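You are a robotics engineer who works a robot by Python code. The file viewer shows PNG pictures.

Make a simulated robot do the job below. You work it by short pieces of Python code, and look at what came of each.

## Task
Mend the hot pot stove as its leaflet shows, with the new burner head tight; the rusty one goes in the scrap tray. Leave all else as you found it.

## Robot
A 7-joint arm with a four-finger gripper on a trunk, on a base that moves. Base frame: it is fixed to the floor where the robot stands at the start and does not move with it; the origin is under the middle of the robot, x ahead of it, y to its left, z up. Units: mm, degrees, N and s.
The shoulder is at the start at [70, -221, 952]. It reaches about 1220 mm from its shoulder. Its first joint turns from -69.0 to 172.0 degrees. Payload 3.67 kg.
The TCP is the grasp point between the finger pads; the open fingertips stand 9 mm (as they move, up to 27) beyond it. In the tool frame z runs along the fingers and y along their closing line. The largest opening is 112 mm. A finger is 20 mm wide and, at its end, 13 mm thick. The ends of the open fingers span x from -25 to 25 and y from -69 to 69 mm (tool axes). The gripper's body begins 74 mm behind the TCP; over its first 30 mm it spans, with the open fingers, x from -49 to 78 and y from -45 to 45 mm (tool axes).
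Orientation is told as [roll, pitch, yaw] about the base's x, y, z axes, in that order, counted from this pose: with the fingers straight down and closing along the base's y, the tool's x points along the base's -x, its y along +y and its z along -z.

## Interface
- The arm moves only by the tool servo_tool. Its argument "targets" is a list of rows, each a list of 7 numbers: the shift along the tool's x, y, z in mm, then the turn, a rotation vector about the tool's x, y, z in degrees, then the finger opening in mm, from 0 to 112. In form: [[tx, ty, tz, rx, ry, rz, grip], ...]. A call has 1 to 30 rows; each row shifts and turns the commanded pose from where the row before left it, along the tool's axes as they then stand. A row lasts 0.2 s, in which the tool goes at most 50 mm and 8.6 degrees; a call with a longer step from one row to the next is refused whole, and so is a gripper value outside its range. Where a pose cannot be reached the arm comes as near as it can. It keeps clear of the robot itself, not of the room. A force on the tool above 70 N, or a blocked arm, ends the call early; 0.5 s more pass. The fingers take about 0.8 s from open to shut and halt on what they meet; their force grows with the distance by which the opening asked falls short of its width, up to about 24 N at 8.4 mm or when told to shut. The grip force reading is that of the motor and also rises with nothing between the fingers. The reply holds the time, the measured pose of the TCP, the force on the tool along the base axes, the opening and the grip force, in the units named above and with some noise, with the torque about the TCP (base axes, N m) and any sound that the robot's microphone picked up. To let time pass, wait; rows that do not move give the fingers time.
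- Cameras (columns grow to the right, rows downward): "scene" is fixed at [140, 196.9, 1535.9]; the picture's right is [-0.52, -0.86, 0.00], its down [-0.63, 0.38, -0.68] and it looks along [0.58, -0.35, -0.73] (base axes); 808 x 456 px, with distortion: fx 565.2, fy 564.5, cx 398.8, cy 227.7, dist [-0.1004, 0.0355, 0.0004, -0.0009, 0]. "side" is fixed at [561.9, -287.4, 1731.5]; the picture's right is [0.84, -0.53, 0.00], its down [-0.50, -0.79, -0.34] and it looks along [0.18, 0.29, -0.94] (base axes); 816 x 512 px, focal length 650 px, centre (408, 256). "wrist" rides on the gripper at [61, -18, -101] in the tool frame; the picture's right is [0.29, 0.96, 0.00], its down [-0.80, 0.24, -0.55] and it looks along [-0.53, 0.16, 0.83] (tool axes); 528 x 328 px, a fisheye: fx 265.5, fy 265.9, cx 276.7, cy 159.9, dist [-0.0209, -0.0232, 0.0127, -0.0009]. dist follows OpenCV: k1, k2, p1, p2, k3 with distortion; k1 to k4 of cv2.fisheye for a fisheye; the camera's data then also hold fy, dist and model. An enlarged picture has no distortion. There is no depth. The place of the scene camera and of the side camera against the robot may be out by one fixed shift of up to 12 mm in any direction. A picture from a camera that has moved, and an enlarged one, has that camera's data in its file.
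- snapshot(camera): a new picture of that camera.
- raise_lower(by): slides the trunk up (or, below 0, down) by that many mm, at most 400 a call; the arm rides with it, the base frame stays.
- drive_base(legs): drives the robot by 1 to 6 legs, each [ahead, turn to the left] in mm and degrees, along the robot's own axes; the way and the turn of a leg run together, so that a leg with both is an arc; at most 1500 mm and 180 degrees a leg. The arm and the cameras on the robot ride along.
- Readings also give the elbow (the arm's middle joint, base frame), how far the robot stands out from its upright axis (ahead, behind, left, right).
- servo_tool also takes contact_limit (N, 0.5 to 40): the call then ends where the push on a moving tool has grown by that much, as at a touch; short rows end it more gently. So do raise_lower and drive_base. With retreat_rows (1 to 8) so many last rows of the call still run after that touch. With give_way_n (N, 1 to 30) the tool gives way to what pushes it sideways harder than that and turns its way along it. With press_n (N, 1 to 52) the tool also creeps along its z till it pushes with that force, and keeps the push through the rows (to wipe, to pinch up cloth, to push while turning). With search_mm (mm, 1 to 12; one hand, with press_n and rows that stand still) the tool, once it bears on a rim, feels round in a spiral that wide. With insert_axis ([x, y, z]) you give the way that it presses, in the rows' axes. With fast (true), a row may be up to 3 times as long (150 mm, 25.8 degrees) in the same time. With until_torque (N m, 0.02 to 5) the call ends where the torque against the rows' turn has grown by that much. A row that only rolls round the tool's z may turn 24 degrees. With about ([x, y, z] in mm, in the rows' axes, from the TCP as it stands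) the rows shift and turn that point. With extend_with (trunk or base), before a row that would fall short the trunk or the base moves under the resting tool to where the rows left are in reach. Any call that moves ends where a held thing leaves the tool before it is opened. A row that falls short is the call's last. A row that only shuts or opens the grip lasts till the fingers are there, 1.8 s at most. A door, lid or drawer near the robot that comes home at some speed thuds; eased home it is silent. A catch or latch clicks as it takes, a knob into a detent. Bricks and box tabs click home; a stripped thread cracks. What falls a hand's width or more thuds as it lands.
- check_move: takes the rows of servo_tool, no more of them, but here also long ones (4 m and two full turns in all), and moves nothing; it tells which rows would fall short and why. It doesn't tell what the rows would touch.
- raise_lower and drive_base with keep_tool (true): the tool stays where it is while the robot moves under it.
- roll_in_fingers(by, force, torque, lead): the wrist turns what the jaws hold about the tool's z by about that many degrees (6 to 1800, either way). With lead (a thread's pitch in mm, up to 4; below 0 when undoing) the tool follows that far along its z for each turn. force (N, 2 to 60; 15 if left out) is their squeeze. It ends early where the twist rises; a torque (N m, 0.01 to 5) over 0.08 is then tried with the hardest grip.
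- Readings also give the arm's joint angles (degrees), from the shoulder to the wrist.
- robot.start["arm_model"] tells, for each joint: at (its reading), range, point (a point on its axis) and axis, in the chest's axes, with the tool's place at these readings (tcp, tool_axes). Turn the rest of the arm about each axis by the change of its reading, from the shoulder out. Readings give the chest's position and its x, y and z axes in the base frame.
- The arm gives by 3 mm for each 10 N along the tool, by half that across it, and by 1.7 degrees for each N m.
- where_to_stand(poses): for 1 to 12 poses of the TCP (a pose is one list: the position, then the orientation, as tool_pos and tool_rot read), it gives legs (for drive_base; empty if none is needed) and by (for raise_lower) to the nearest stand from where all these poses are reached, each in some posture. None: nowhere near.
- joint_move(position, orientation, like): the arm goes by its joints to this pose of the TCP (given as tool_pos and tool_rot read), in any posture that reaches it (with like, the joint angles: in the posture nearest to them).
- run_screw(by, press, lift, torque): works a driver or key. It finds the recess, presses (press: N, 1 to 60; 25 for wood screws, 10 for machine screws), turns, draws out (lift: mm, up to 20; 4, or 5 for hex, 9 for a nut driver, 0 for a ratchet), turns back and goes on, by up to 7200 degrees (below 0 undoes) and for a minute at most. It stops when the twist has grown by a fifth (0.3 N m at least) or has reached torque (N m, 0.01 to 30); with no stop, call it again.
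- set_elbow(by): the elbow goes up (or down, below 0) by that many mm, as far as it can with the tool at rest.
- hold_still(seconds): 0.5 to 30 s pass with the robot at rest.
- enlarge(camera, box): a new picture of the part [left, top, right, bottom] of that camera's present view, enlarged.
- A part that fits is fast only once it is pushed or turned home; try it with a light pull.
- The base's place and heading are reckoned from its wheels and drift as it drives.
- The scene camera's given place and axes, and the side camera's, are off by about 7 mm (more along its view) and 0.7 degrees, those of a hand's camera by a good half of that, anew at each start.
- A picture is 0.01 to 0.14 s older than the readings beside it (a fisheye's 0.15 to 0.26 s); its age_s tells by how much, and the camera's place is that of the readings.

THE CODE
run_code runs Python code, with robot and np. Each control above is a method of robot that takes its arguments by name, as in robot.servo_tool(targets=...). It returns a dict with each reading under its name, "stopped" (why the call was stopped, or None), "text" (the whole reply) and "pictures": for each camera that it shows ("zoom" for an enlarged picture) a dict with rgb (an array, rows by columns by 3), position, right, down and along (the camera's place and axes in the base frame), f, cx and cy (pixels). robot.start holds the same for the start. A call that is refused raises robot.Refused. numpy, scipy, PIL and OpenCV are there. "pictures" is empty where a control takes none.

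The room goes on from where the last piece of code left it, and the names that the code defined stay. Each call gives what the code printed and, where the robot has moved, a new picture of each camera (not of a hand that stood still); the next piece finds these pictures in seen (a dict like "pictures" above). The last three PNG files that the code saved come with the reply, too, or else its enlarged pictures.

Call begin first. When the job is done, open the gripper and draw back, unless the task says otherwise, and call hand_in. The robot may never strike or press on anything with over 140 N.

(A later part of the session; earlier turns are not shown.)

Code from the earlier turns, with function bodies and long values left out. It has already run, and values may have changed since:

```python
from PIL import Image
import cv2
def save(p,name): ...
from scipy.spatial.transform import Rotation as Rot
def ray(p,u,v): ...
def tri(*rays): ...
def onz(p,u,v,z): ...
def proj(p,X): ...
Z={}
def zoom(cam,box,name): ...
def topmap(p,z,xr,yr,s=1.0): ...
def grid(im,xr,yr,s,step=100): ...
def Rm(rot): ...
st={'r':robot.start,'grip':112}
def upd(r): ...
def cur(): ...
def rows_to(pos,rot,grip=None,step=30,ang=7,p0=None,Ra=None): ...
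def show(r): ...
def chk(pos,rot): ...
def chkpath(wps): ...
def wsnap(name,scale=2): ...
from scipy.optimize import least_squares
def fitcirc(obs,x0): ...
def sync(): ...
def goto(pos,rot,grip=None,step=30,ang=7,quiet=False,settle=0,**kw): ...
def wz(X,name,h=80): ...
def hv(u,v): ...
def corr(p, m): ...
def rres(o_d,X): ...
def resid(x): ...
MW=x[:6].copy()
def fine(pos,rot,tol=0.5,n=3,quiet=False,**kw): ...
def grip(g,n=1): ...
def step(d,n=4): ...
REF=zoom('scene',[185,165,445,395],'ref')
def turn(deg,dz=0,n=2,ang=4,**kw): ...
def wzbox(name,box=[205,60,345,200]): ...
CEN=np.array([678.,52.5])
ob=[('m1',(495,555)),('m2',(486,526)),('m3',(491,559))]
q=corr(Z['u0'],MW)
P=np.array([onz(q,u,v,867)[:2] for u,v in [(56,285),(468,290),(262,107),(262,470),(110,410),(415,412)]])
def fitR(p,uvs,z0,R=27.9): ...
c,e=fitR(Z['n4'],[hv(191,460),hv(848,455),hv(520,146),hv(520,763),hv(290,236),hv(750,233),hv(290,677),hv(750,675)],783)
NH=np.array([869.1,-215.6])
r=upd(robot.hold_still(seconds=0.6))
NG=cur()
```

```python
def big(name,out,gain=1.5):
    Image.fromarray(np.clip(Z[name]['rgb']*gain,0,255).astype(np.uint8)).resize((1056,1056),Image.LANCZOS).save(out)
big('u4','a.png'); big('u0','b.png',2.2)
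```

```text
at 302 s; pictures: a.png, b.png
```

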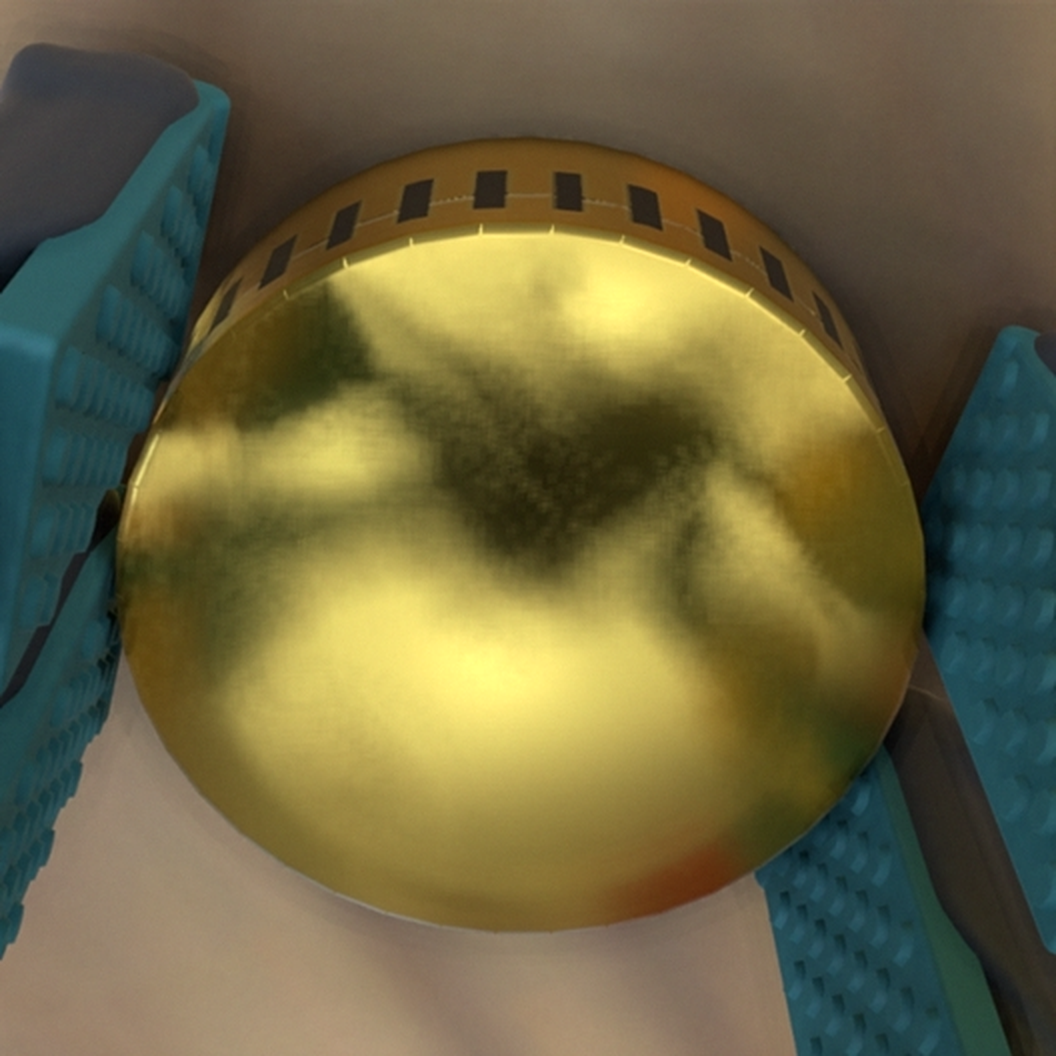

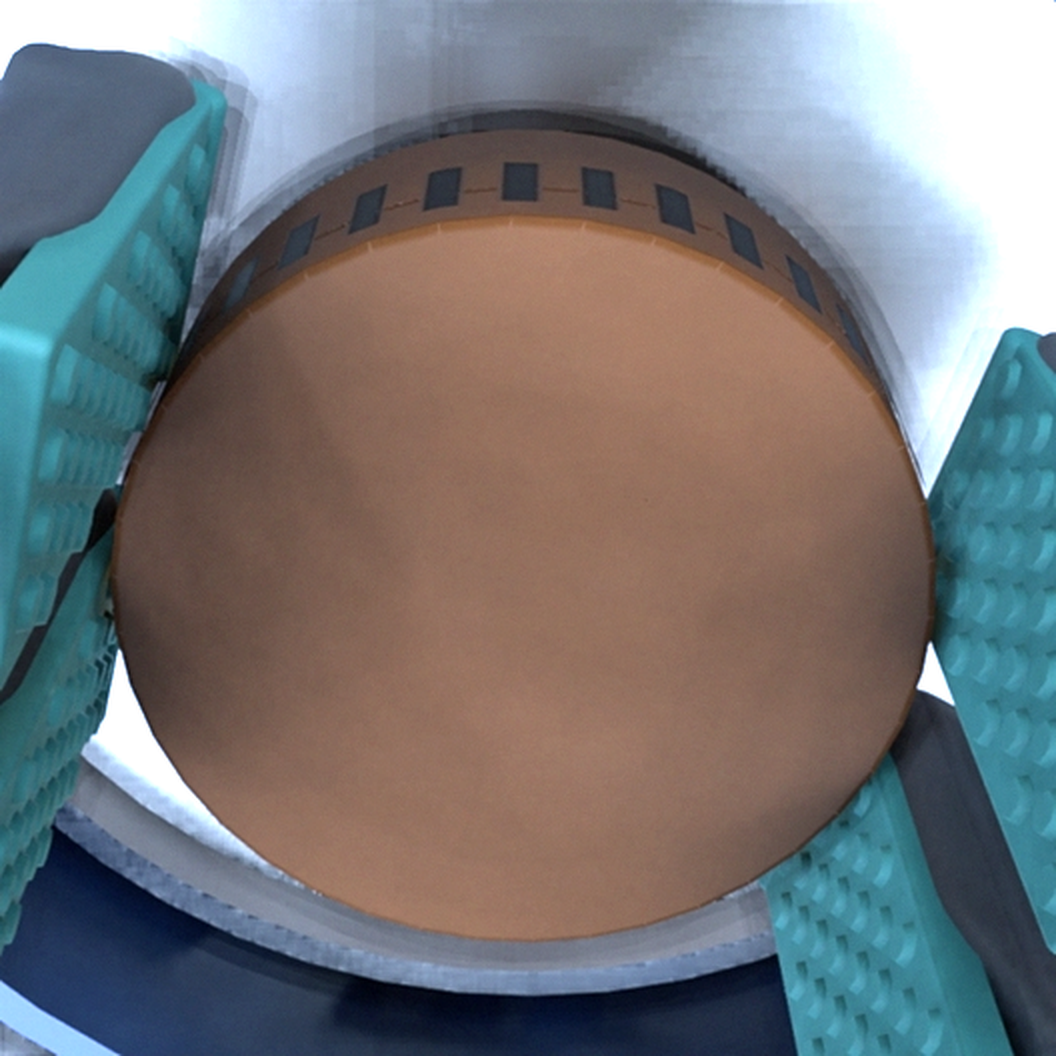

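```python
def fit3(p,uvs,z0,R=27.9):
    q=corr(p,MW); rs=[ray(q,u,v) for u,v in uvs]
    def res(c):
        n=np.array([np.sin(np.radians(c[3])),np.sin(np.radians(c[4])),1.]); n/=np.linalg.norm(n)
        return [np.linalg.norm(o+d*((c[:3]-o)@n)/(d@n)-c[:3])-R for o,d in rs]
    c0=onz(q,*np.mean(uvs,0),z0); s=least_squares(res,np.r_[c0,0,0]); return s.x,np.abs(s.fun).max()
pn=[hv(*a) for a in [(116,570),(926,580),(517,225),(530,933),(284,291),(754,288),(180,776),(850,794),(345,258),(690,260),(387,914),(700,900),(882,428),(153,425)]]
po=[hv(*a) for a in [(112,570),(936,590),(513,215),(530,941),(303,267),(783,296),(185,783),(850,800),(368,241),(722,262),(390,922),(700,906),(905,445),(162,403)]]
print(fit3(Z['u4'],pn,780),NG[0]); print(fit3(Z['u0'],po,867),[679.1,53.2,877])
```

```text
(array([ 868.54, -214.75,  781.76,   -0.19,    0.71]), np.float64(0.21635744788752476)) [ 871.4 -216.7  791.8]
(array([678.68,  54.37, 866.87,  -0.63,  -0.04]), np.float64(0.14493910728045378)) [679.1, 53.2, 877]
at 302 s; pictures: none, as the robot has not moved
```

```python
def incam(p,X):
    Rc=np.stack([p['right'],p['down'],p['along']],1); return Rc.T@(np.array(X)-p['position'])
a=fit3(Z['u4'],pn,780)[0]; b=fit3(Z['u0'],po,867)[0]
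print(incam(Z['u4'],a[:3]),incam(Z['u0'],b[:3]))
for n,(P,R) in (('u4',NG),('u0',(np.array([679.1,53.2,877.0]),Rm([-0.3,0.1,49.4])))):
    p=Z[n]; print(n,R.T@(p['position']-P),R.T@p['along'],R.T@p['right'],p['f'],p['cx'],p['cy'])
print(NG[1].T@(a[:3]-NG[0]), Rm([-0.3,0.1,49.4]).T@(b[:3]-[679.1,53.2,877.0]))
```

```text
[  0.82  -7.65 128.02] [  1.06  -7.69 126.42]
u4 [  61.25  -15.89 -100.63] [-0.53  0.16  0.83] [0.29 0.96 0.  ] 924.6 270.6 380.1
u0 [ 59.77 -18.28 -99.5 ] [-0.53  0.16  0.83] [ 0.29  0.96 -0.  ] 924.6 270.6 380.1
[-0.63  3.44 10.02] [-0.63  1.13 10.13]
at 302 s; pictures: none, as the robot has not moved
```

```python
sync(); p,R=cur()
goto(p+[0,0,20],R,step=5); r=goto([p[0],p[1],930],[0,0,66],step=25,settle=3); print(r.get('mean force'))
def shift(a,b,u,v,h=16):
    A=cv2.cvtColor(a['rgb'].astype(np.uint8),cv2.COLOR_RGB2GRAY); B=cv2.cvtColor(b['rgb'].astype(np.uint8),cv2.COLOR_RGB2GRAY)
    u=int(round(u));v=int(round(v));k=6;m=8
    t=cv2.resize(A[v-h:v+h,u-h:u+h],None,fx=k,fy=k,interpolation=cv2.INTER_CUBIC)
    s=cv2.resize(B[v-h-m:v+h+m,u-h-m:u+h+m],None,fx=k,fy=k,interpolation=cv2.INTER_CUBIC)
    res=cv2.matchTemplate(s,t,cv2.TM_CCOEFF_NORMED); _,mx,_,loc=cv2.minMaxLoc(res)
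    return loc[0]/k-m,loc[1]/k-m,mx
def stove_shift():
    now=zoom('scene',[185,165,445,395],'now'); Ps=[];Qs=[]
    for u,v in [(217,228),(519,198),(371,341)]:
        du,dv,mx=shift(REF,now,u,v)
        P=onz(REF,u,v,845);Q=onz(now,u+du,v+dv,845); Ps.append(P[:2]);Qs.append(Q[:2]); print(P,Q-P,round(mx,3))
    Ps=np.array(Ps);Qs=np.array(Qs); c=(Ps[0]+Ps[1])/2
    def res(x):
        a=np.radians(x[2]); M=np.array([[np.cos(a),-np.sin(a)],[np.sin(a),np.cos(a)]]); return ((Ps-c)@M.T+c+x[:2]-Qs).ravel()
    s=least_squares(res,[0,0,0]); print('stove shift',s.x,s.fun); return s.x
SH=stove_shift()
```

```text
t 302.9 pos [867.5, -216.2, 812.8] rot [-0.2, 0.2, 65.7] F [0.6, -0.2, -1.6] T [0.01, -0.01, 0.02] open 54.4 gf 23.4 stop None
t 304.6 pos [869.8, -216.2, 929.4] rot [-0.2, -0.1, 66.3] F [-0.2, -0.6, -1.3] T [0.03, -0.01, 0.02] open 54.4 gf 22.7 stop None
[-0.01, -0.09, -0.46]
[734.29 164.73 845.  ] [-1.7  -0.92  0.  ] 0.992
[638.07 -54.16 845.  ] [-0.31 -1.52  0.  ] 0.988
[577.36 102.63 845.  ] [-1.37 -2.01  0.  ] 0.975
stove shift [-1.02 -1.24  0.38] [-0.05 -0.01  0.01 -0.04  0.04  0.05]
at 305 s; pictures: scene, wrist, side, now.png
```

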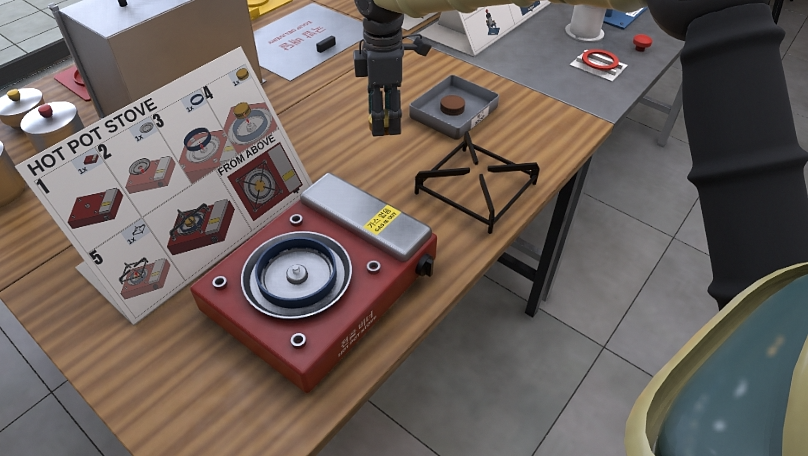

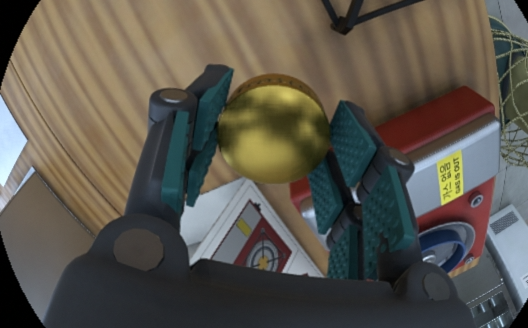

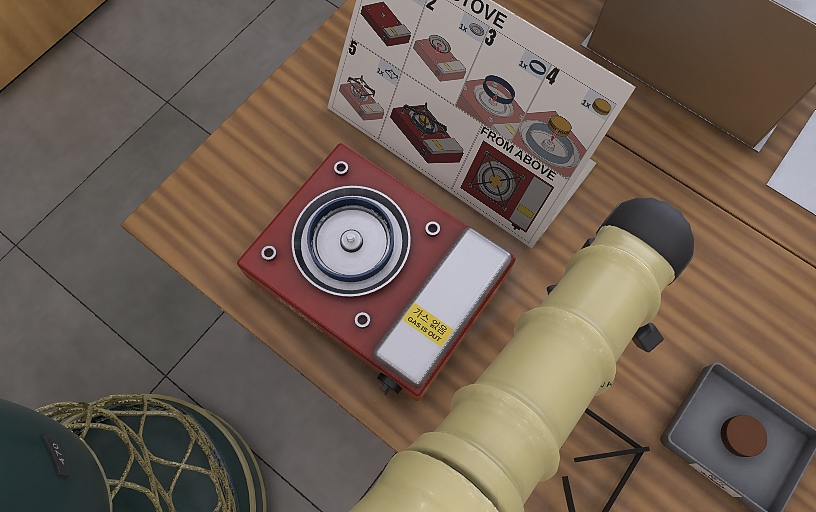

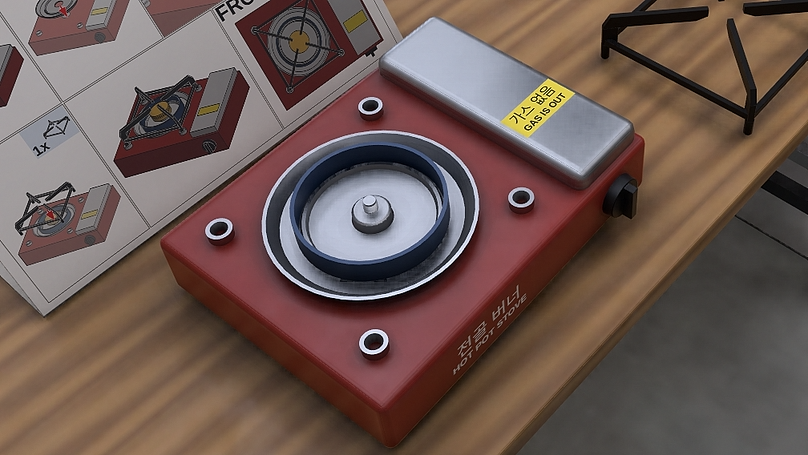

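```python
ST=np.array([678.1,52.1])
goto([800,-190,945],[0,0,80]); goto([*ST,945],[0,0,130]); goto([*ST,902],[0,0,130],step=10,settle=2)
def nudge(target,rot,n=5,tol=0.6,g=0.6,axes=(1,1,0)):
    for i in range(n):
        p,R=cur(); e=(np.array(target)-p)*np.array(axes)
        if np.linalg.norm(e)<tol: break
        pc,Rc=st['cmd']; dR=Rot.from_matrix(Rm(rot)@R.T).as_rotvec()*g
        r=goto(pc+g*e,Rot.from_rotvec(dR).as_matrix()@Rc,settle=2,quiet=True)
        if r['stopped']: break
    show(st['r'])
nudge([*ST,902],[0,0,130])
r=step([0,0,-8],2)
nudge([*ST,894],[0,0,130])
wzbox('u5'); zoom('scene',[230,210,370,330],'c')
```

```text
t 305.7 pos [795.4, -190.7, 945.6] rot [-0.3, -0.1, 79.9] F [-0.7, 0.1, -1.4] T [-0.02, 0.01, -0.01] open 54.4 gf 22.9 stop None
t 308.1 pos [672.2, 54.7, 947.0] rot [0.1, 0.2, 130.2] F [-0.3, -0.5, -1.9] T [0.02, -0.02, 0.01] open 54.4 gf 22.9 stop None
t 309.8 pos [675.2, 52.2, 902.4] rot [0.1, 0.1, 130.1] F [1.2, 0.6, -1.0] T [0.0, 0.0, -0.01] open 54.4 gf 22.6 stop None
t 311.6 pos [678.5, 52.0, 901.5] rot [-0.5, -0.1, 130.1] F [-1.2, 1.1, -1.6] T [0.02, 0.02, 0.0] open 54.4 gf 22.3 stop None
pos [678.9, 52.5, 894.6] rot [-0.6, -0.1, 130.1] Fmean [-0.5, 0.1, -1.54] T [0.02, -0.02, 0.0] open 54.4 
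t 316.1 pos [677.8, 53.0, 895.1] rot [0.2, -0.2, 129.7] F [-0.9, -0.4, -1.5] T [0.01, 0.0, -0.03] open 54.4 gf 22.9 stop None
at 316 s; pictures: scene, wrist, side, u5.png, c.png
```

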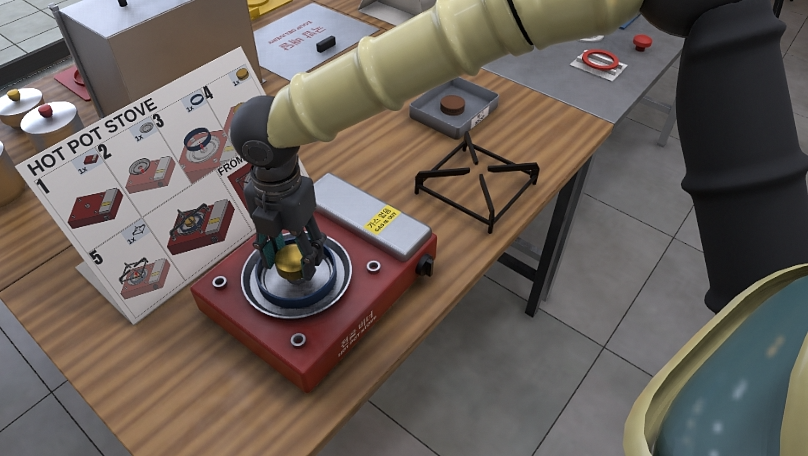

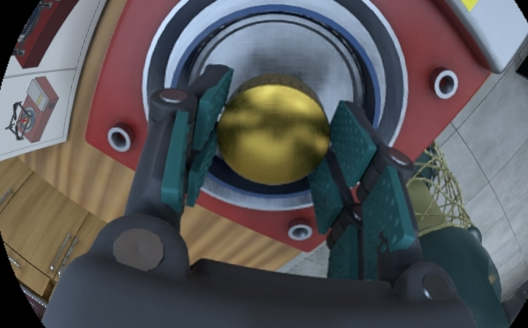

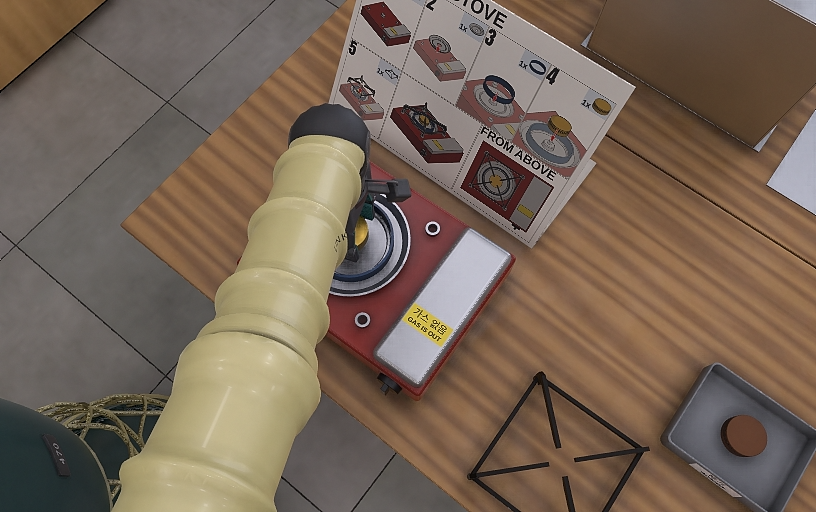

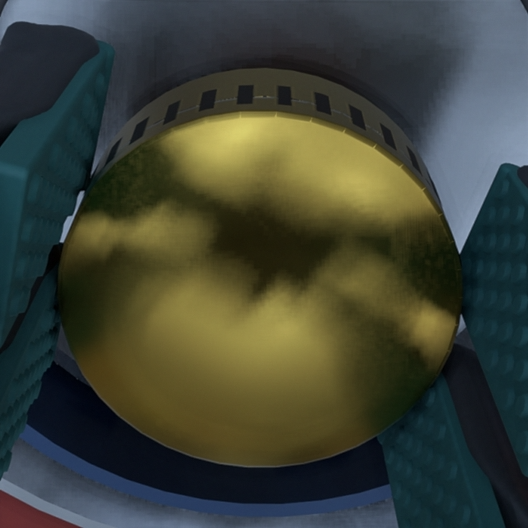

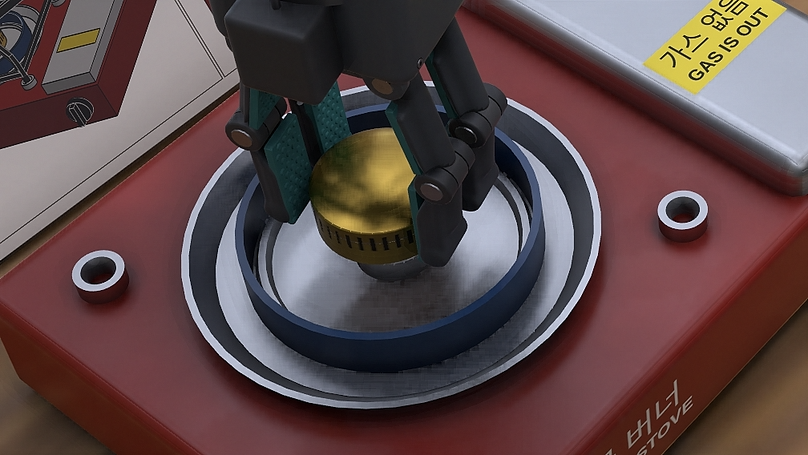

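```python
step([0.6,-1.2,-3],2)
pc,Rc=st['cmd']
r=goto(pc+[0,0,-14],Rc,step=1,contact_limit=3)
r=step([0,0,-1],3)
zoom('scene',[230,210,370,330],'c')
```

```text
pos [678.6, 51.2, 891.2] rot [0.0, -0.2, 129.8] Fmean [-0.14, 0.08, -1.47] T [0.03, 0.01, 0.01] open 54.4 
t 319.1 pos [679.5, 51.6, 883.1] rot [0.0, -0.2, 129.8] F [-1.1, 0.1, -2.5] T [0.03, -0.02, -0.01] open 54.4 gf 22.9 stop stopped in row 9: the force on the tool changed by as much as was asked; the commanded pose now lies on the row's line, as far along as the tool got
pos [679.4, 51.6, 883.1] rot [0.0, -0.2, 129.8] Fmean [2.2, -0.55, 0.42] T [-0.01, -0.01, 0.0] open 54.4
at 320 s; pictures: scene, wrist, side, c.png
```

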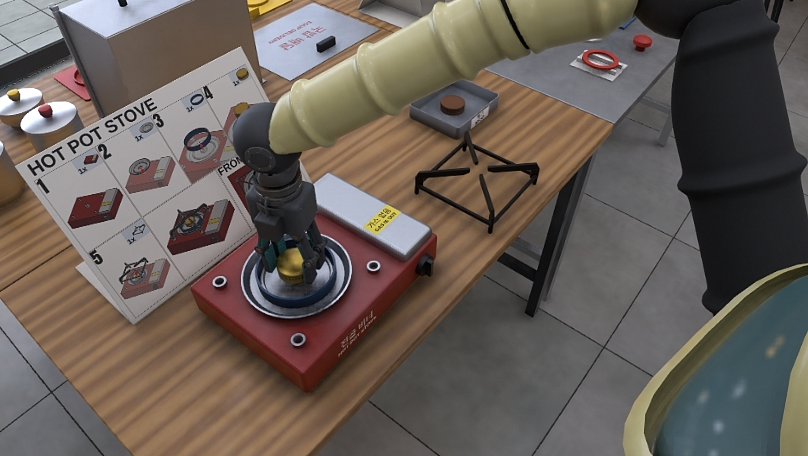

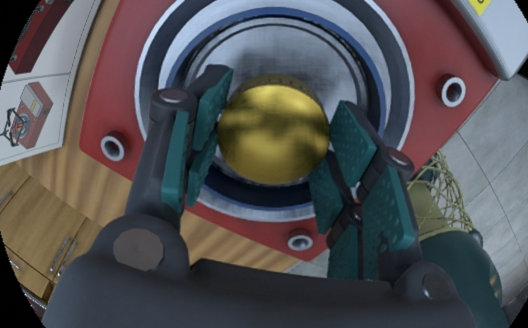

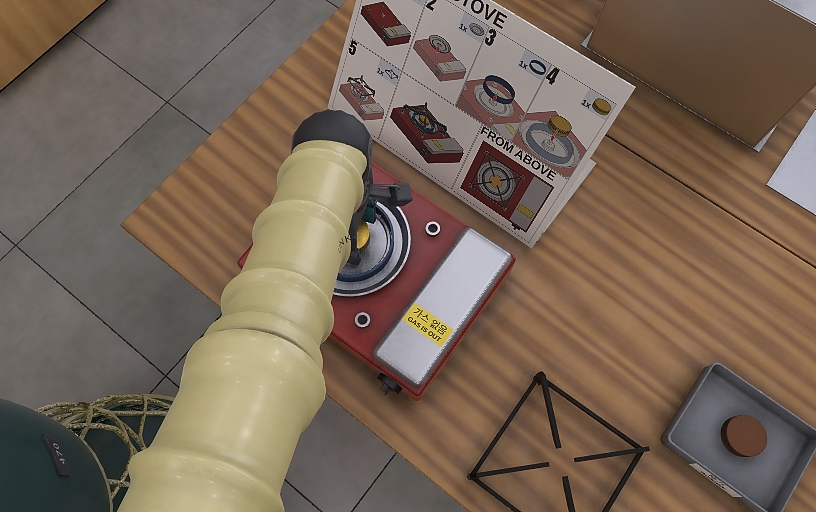

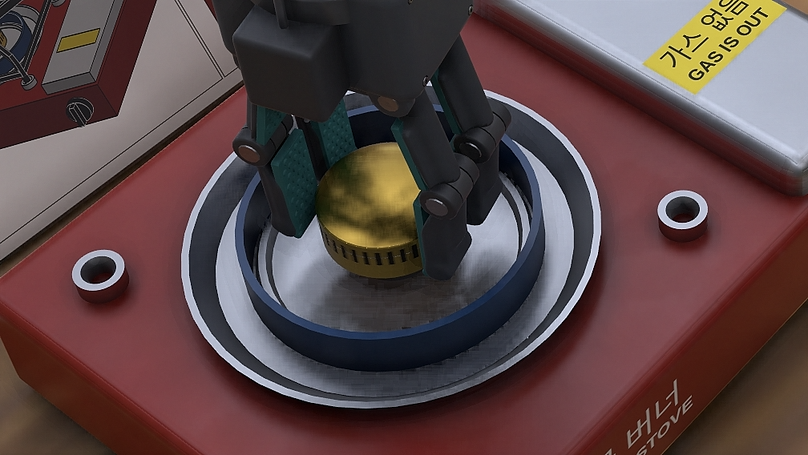

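```python
step([0,0,-1],2)
for d in (-10,-20,-30,-30,-25):
    r=turn(d,dz=d*1.5/360,ang=6,until_torque=0.2)
    if r['stopped']: break
wzbox('u6'); zoom('scene',[230,210,370,330],'c')
```

```text
pos [679.4, 51.6, 883.1] rot [0.0, -0.2, 129.8] Fmean [0.01, -0.14, 3.19] T [-0.03, 0.06, 0.0] open 54.4 
pos [679.3, 51.6, 883.1] rot [0.1, -0.1, 120.1] Fmean [1.39, -4.19, 5.62] T [-0.02, -0.02, 0.04] open 54.4 
pos [678.4, 51.9, 883.4] rot [0.0, 0.0, 100.0] Fmean [2.29, -1.16, 2.63] T [-0.05, 0.01, 0.04] open 54.4 
pos [677.9, 52.0, 883.2] rot [0.0, -0.3, 70.0] Fmean [-1.12, -2.22, 0.48] T [-0.07, 0.1, -0.01] open 54.4 
pos [677.3, 51.5, 882.6] rot [0.1, 0.0, 39.8] Fmean [-4.17, -2.44, 1.53] T [0.09, 0.17, 0.01] open 54.4 
pos [677.1, 51.8, 882.5] rot [0.0, -0.1, 14.9] Fmean [-3.38, 1.96, -0.29] T [0.16, 0.23, 0.05] open 54.4
at 327 s; pictures: scene, wrist, side, u6.png, c.png
```

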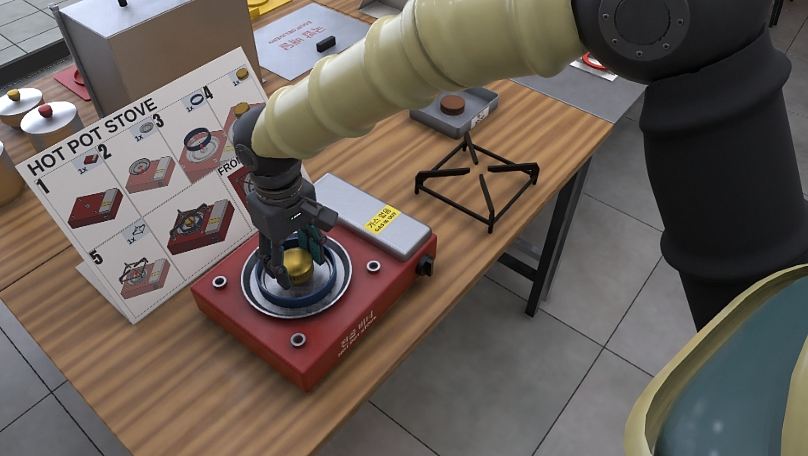

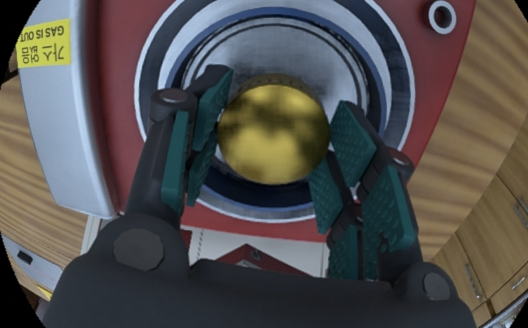

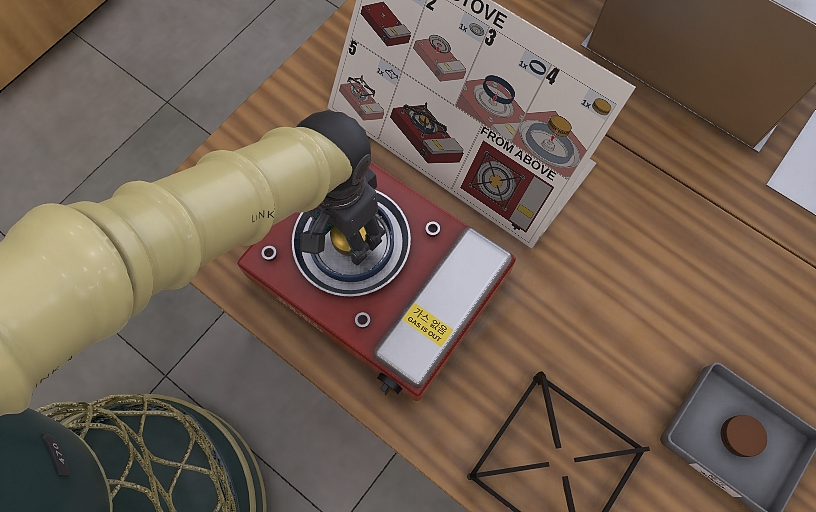

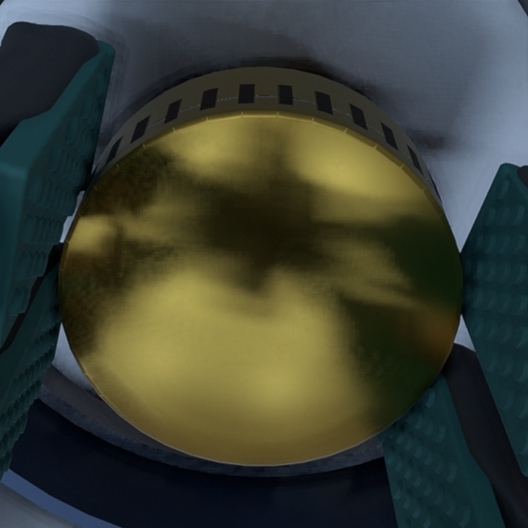

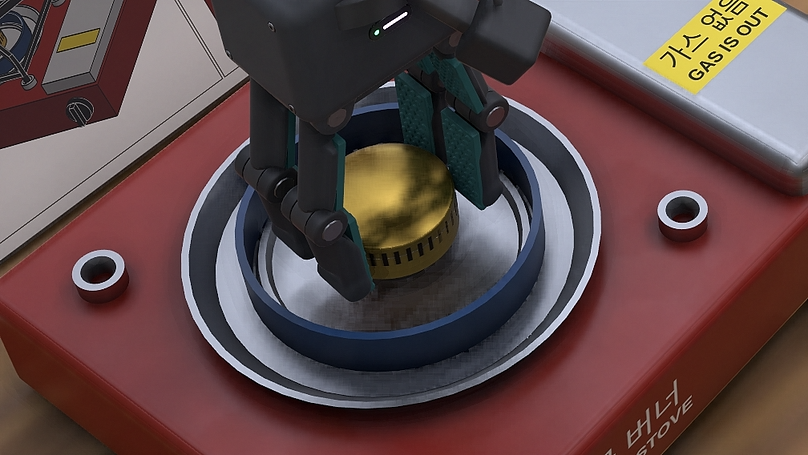

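```python
for i in range(3):
    r=step([-0.4,0,1.0],3)
    if r['mean force'][2]<-5: break
n_=i+1
r=step([0,0,-1.0*n_],3)
```

```text
pos [677.1, 51.8, 882.5] rot [0.0, -0.1, 14.8] Fmean [-3.61, 2.34, -2.14] T [0.17, 0.18, 0.04] open 54.4 
pos [677.1, 51.8, 882.5] rot [0.0, -0.1, 14.8] Fmean [-3.49, 2.11, -4.44] T [0.15, 0.15, 0.03] open 54.4 
pos [677.1, 51.8, 882.5] rot [0.1, -0.1, 14.8] Fmean [-1.65, 4.59, -6.66] T [0.17, 0.17, 0.0] open 54.4 
pos [677.1, 51.8, 882.5] rot [0.1, -0.2, 14.9] Fmean [-1.99, 4.78, 0.12] T [0.18, 0.19, 0.01] open 54.4
at 331 s; pictures: scene, wrist, side
```

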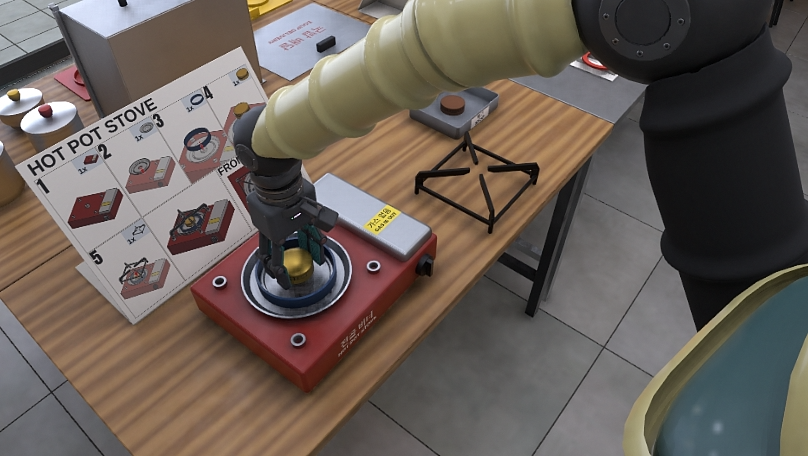

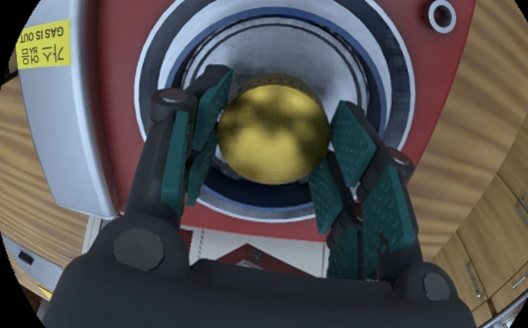

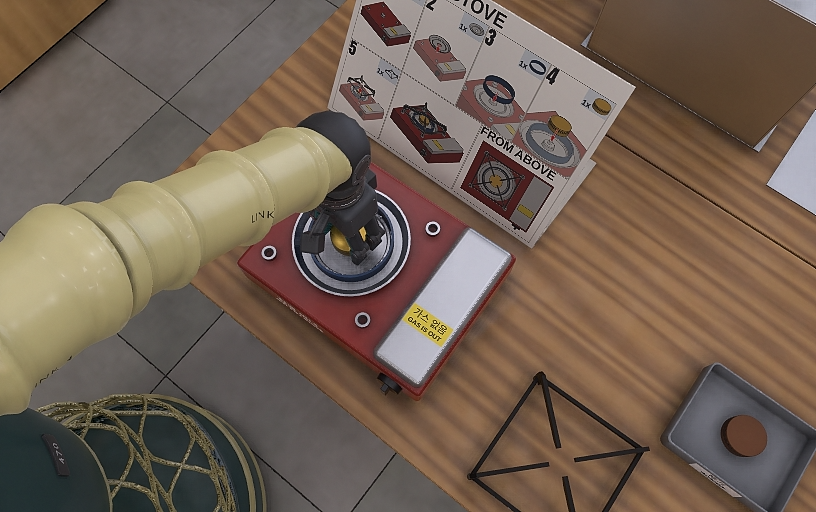

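```python
grip(52,1); grip(65,2); sync()
goto([*ST,882],[0,0,100],settle=2)
nudge([*ST,881.5],[0,0,100],axes=(1,1,1),n=3,tol=0.8)
r=upd(robot.roll_in_fingers(by=720,force=15,lead=1.5)); print(r['text'])
sync(); st['grip']=r['opening'] if r['opening']>58 else 0
wzbox('u7'); zoom('scene',[230,210,370,330],'c')
```

```text
t 331.9 pos [677.2, 51.8, 882.5] rot [0.1, -0.1, 14.8] F [-1.8, 0.7, -2.6] T [-0.01, 0.05, 0.01] open 54.4 gf 5.3 stop None
t 332.7 pos [677.4, 51.7, 882.3] rot [0.1, -0.1, 14.8] F [0.5, -0.5, 0.7] T [0.0, -0.01, -0.03] open 64.9 gf 0.0 stop None
t 335.9 pos [677.9, 51.8, 881.7] rot [-0.4, 0.2, 100.4] F [0.7, 0.4, -0.4] T [-0.02, 0.01, -0.01] open 64.9 gf 0.0 stop None
t 335.9 pos [677.9, 51.8, 881.7] rot [-0.4, 0.2, 100.4] F [0.7, 0.4, -0.4] T [-0.02, 0.01, -0.01] open 64.9 gf 0.0 stop None
t: 383.1
tool_pos: [678.4, 52.6, 879.8]
tool_rot: [0.5, -0.1, 99.9]
contact_force: [-0.5, 0.2, 0.1]
mean force: [-0.19, 0.31, 0.3]
torque: [0.02, 0.0, 0.03]
opening: 69.1
grasp_force: 0.1
joint angles: [144.7, 4.1, 36.8, 102.2, -28.7, -54.2, -52.2]
elbow: [393.7, -236.7, 1356.9]
trunk travel left (down, up): [-400.0, 440.0]
robot x, y, heading: [0.3, 3.1, -0.1]
stands out: [748.0, 280.0, 300.0, 319.0]
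chest position: [1.7, -0.5, 951.8]
chest axes: [[1.0, 0.0, -0.0001], [0.0, 1.0, 0.0], [0.0001, 0.0, 1.0]]
fingers rolled: 720.0
strokes: 5
at 383 s; pictures: scene, wrist, side, u7.png, c.png
```

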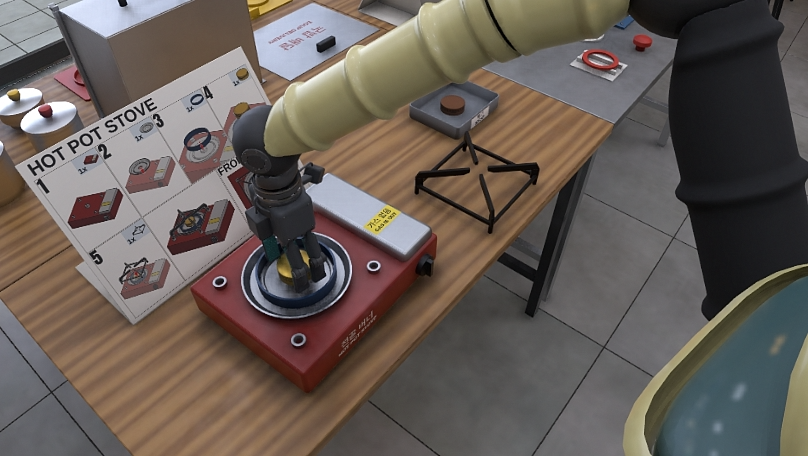

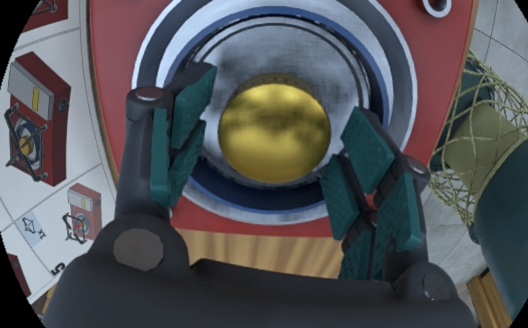

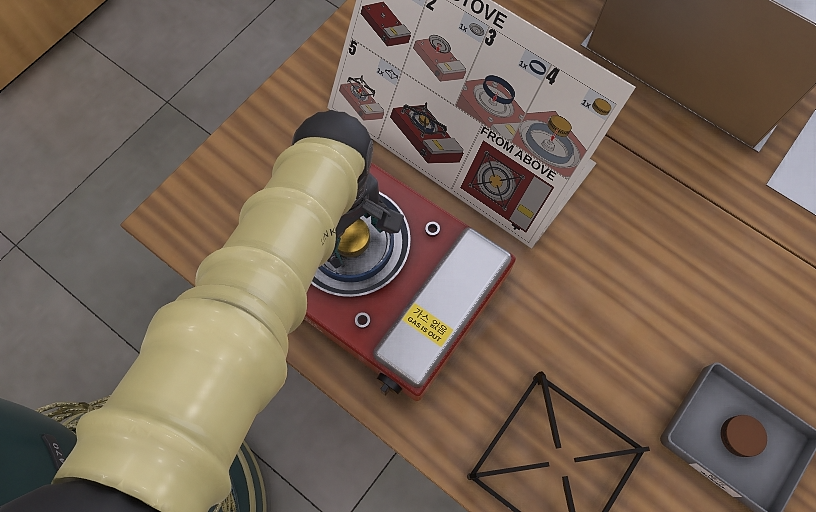

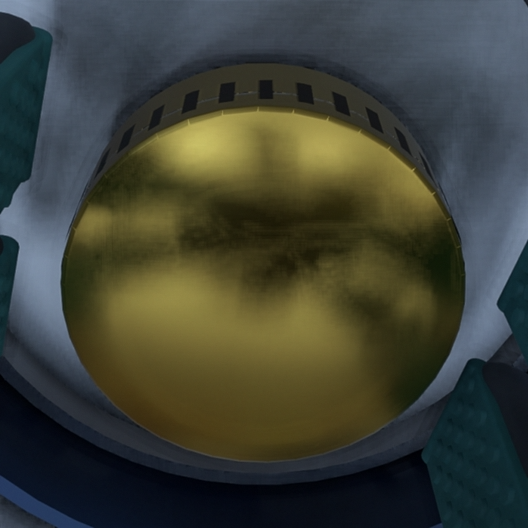

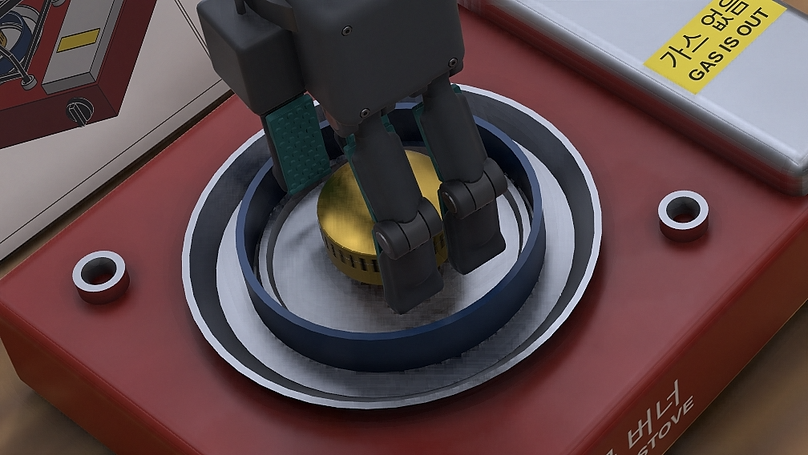

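```python
p,R=cur(); goto([*ST,p[2]-1.5],[0,0,100],settle=2)
r=upd(robot.roll_in_fingers(by=900,force=15,lead=1.5,torque=0.35)); print(r['text'])
sync(); st['grip']=r['opening'] if r['opening']>58 else 0
SH=stove_shift()
wzbox('u7'); zoom('scene',[230,210,370,330],'c')
```

```text
t 383.7 pos [677.9, 52.0, 877.4] rot [0.1, 0.3, 99.9] F [-0.1, 0.0, 0.1] T [-0.04, 0.03, 0.0] open 69.1 gf 0.1 stop None
t: 422.2
tool_pos: [679.4, 51.9, 876.4]
tool_rot: [-0.3, -0.4, -159.0]
contact_force: [0.6, 0.3, 0.2]
mean force: [0.09, 0.31, 0.13]
torque: [0.01, -0.02, 0.0]
opening: 68.3
grasp_force: 0.0
joint angles: [123.8, 21.0, 65.0, 102.5, -60.1, -73.8, -130.9]
elbow: [492.2, -377.1, 1215.7]
trunk travel left (down, up): [-400.0, 440.0]
robot x, y, heading: [0.3, 3.1, -0.1]
stands out: [754.0, 280.0, 300.0, 462.0]
chest position: [1.8, -0.7, 951.9]
chest axes: [[1.0, 0.0, -0.0002], [0.0, 1.0, 0.0003], [0.0002, -0.0003, 1.0]]
fingers rolled: 254.0
strokes: 5
stopped: the twist at the wrist rose to the torque asked for
[734.29 164.73 845.  ] [-0.76 -1.91  0.  ] 0.988
[638.07 -54.16 845.  ] [-3.2  -0.98  0.  ] 0.989
[577.36 102.63 845.  ] [-1.52 -0.11  0.  ] 0.983
stove shift [-2.01 -1.4  -0.64] [-0.03 -0.03 -0.02  0.12  0.05 -0.09]
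at 422 s; pictures: scene, wrist, side, now.png, u7.png, c.png
```

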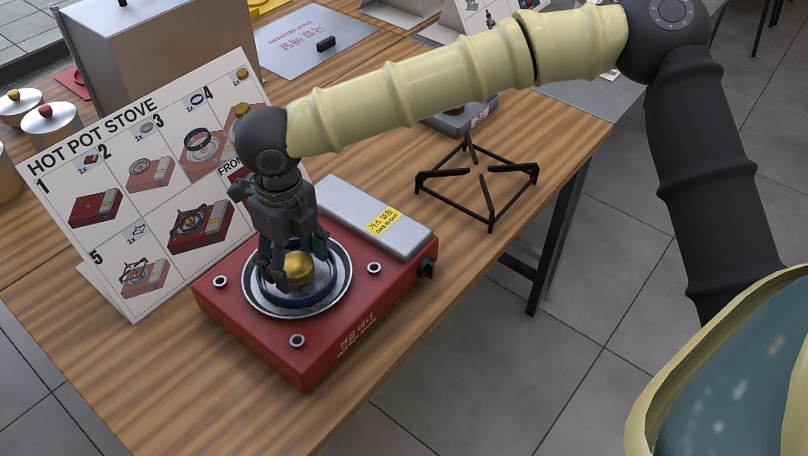

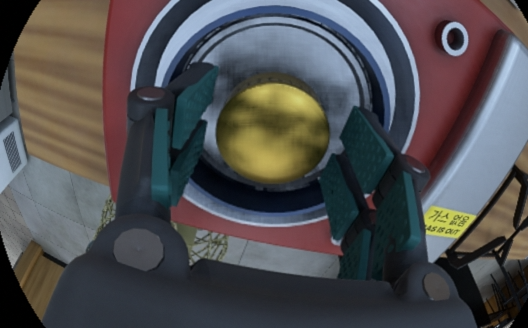

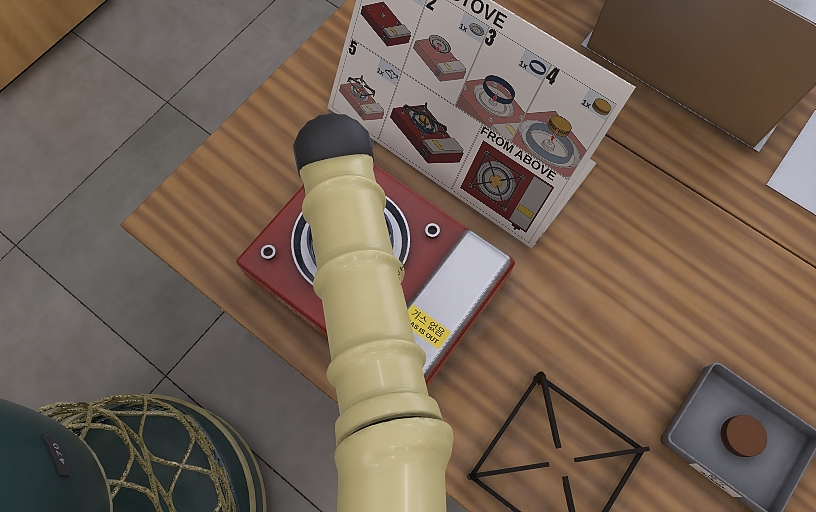

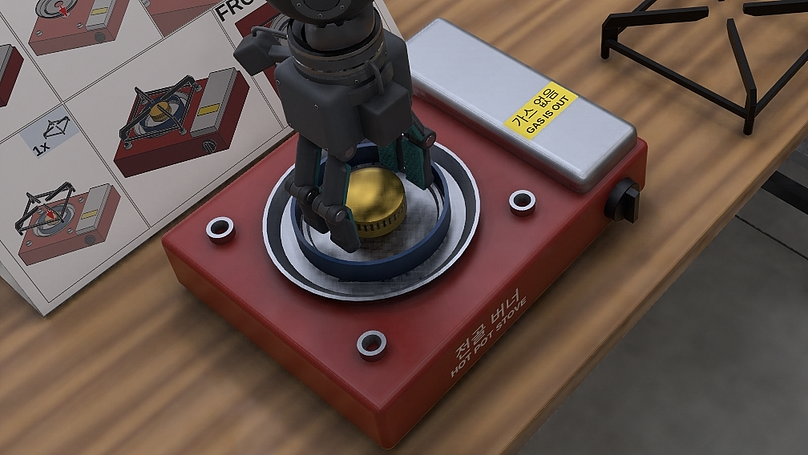

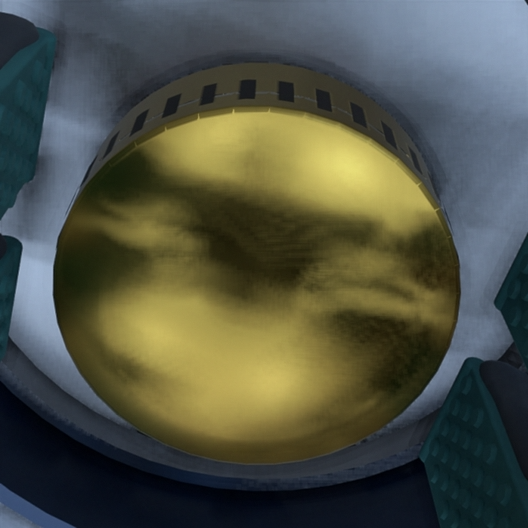

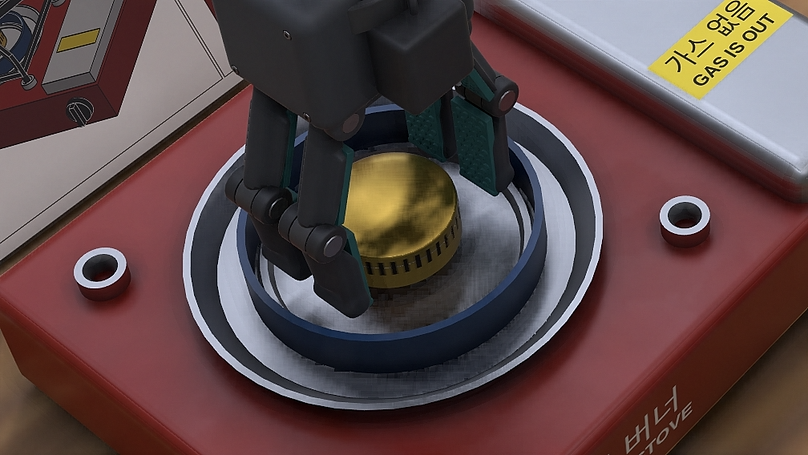

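```python
ST=np.array([677.1,51.9])
p,R=cur(); goto([p[0],p[1],908],R,step=6)
goto([*ST,908],[0,0,111],grip=30,settle=2)
r=goto([*ST,885],[0,0,111],step=1.5,contact_limit=2.5)
r=step([0,0,-1.5])
sync(); goto([*ST,908],[0,0,111],step=6); goto([*ST,908],[0,0,80],grip=66,settle=2)
nudge([*ST,905],[0,0,80],n=2)
pc,Rc=st['cmd']; r=goto(pc+[0,0,877-st['r']['tool_pos'][2]],Rc,step=3,contact_limit=4,settle=2)
nudge([*ST,877],[0,0,80],n=3,axes=(1,1,1),tol=0.8)
```

```text
t 423.7 pos [677.0, 51.9, 909.0] rot [-0.3, -0.4, -159.0] F [0.8, -0.4, -0.8] T [0.01, 0.02, 0.02] open 68.3 gf 0.1 stop None
t 426.8 pos [675.7, 53.2, 909.3] rot [-0.1, 0.0, 110.9] F [-0.5, -0.6, -0.6] T [0.02, 0.02, 0.02] open 29.7 gf 0.0 stop None
t 429.8 pos [676.1, 53.4, 896.8] rot [-0.1, 0.0, 111.0] F [-0.9, 0.0, 1.0] T [0.01, 0.07, 0.01] open 29.7 gf 0.2 stop stopped in row 12: the force on the tool changed by as much as was asked; the commanded pose now lies on the row's line, as far along as the tool got
pos [676.1, 53.4, 896.7] rot [-0.1, 0.0, 111.0] Fmean [0.03, 0.47, 4.83] T [-0.01, 0.09, -0.03] open 29.7 
t 431.7 pos [677.0, 49.9, 905.4] rot [-0.1, 0.0, 111.0] F [0.3, -0.4, -0.5] T [-0.02, -0.03, 0.05] open 29.7 gf 0.1 stop None
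t 433.3 pos [675.9, 51.7, 907.7] rot [0.2, 0.0, 80.1] F [0.1, -0.6, 0.4] T [-0.01, -0.04, -0.01] open 65.5 gf 0.0 stop None
t 435.0 pos [676.9, 52.4, 906.9] rot [-0.1, -0.1, 79.7] F [0.3, -0.4, 0.1] T [-0.02, -0.03, 0.02] open 65.5 gf 0.1 stop None
t 437.5 pos [677.8, 52.8, 877.0] rot [-0.1, -0.1, 79.7] F [-0.6, -0.5, 0.4] T [0.03, 0.02, -0.01] open 65.5 gf 0.0 stop None
t 439.6 pos [678.2, 51.6, 877.7] rot [-0.1, -0.2, 80.1] F [-0.7, 0.0, 0.3] T [-0.02, -0.01, 0.03] open 65.5 gf 0.0 stop None
at 440 s; pictures: scene, wrist, side
```

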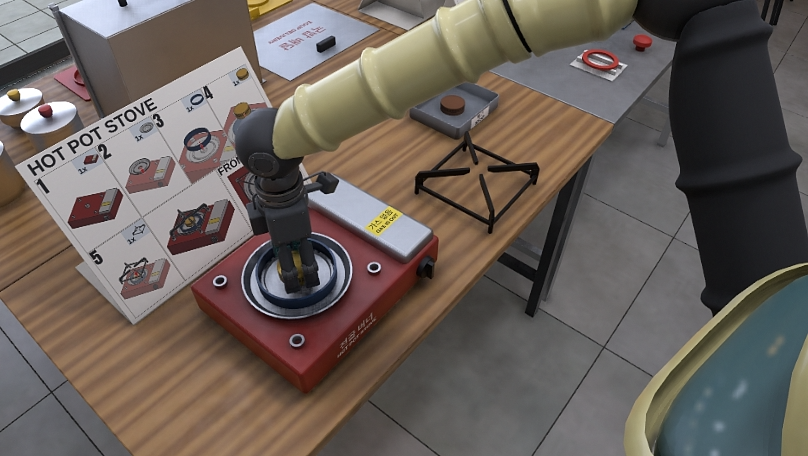

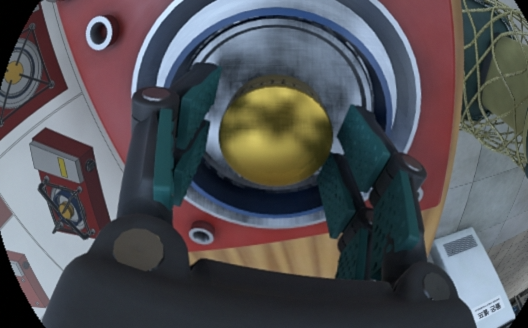

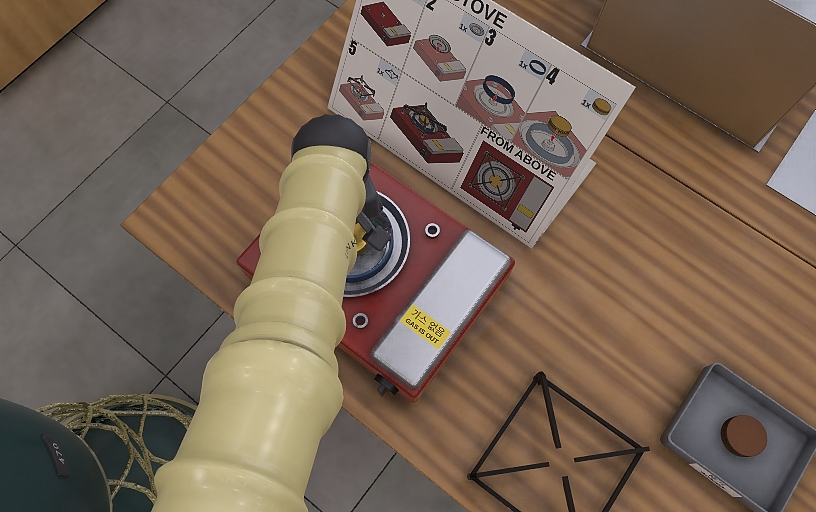

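```python
grip(58,1); grip(52,2); grip(0,2)
r=upd(robot.hold_still(seconds=0.6)); show(r); print(r['mean force']); sync()
wzbox('t0')
for i in range(6):
    r=turn(-1.5,n=3)
    if r['stopped'] or r['torque'][2]>0.5: break
SH=stove_shift()
wzbox('t1')
Image.fromarray(np.hstack([np.clip(Z['t0']['rgb']*1.5,0,255),np.clip(Z['t1']['rgb']*1.5,0,255)]).astype(np.uint8)).save('cmp.png')
```

```text
t 440.3 pos [677.9, 51.5, 878.8] rot [0.1, 0.1, 80.2] F [-0.9, -0.4, 1.1] T [0.02, 0.01, 0.01] open 57.6 gf 0.1 stop None
t 440.8 pos [677.2, 52.5, 878.2] rot [0.1, 0.1, 80.2] F [-1.9, 0.2, 0.6] T [0.02, -0.02, 0.0] open 55.1 gf 6.8 stop None
t 441.6 pos [677.2, 52.5, 878.3] rot [0.1, 0.0, 80.2] F [-0.7, 1.0, 0.8] T [0.03, 0.02, 0.02] open 55.1 gf 23.4 stop None
t 442.2 pos [677.2, 52.5, 878.3] rot [0.1, 0.0, 80.2] F [0.0, 0.9, -0.2] T [0.05, 0.03, 0.02] open 55.1 gf 23.2 stop None
[-0.83, 0.66, 0.6]
pos [677.1, 52.5, 878.3] rot [0.0, 0.1, 79.1] Fmean [-0.23, 0.41, 0.09] T [0.0, -0.03, 0.32] open 55.1 
pos [677.1, 52.6, 878.2] rot [-0.1, 0.0, 78.1] Fmean [-0.9, 1.13, 0.12] T [0.09, -0.07, 0.57] open 55.1 
[734.29 164.73 845.  ] [-0.61 -1.96  0.  ] 0.987
[638.07 -54.16 845.  ] [-3.13 -0.87  0.  ] 0.992
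[577.36 102.63 845.  ] [-1.4  -0.17  0.  ] 0.985
stove shift [-1.89 -1.41 -0.66] [-0.04 -0.01 -0.01  0.01  0.05 -0.  ]
at 444 s; pictures: scene, wrist, side, now.png, t1.png, cmp.png
```

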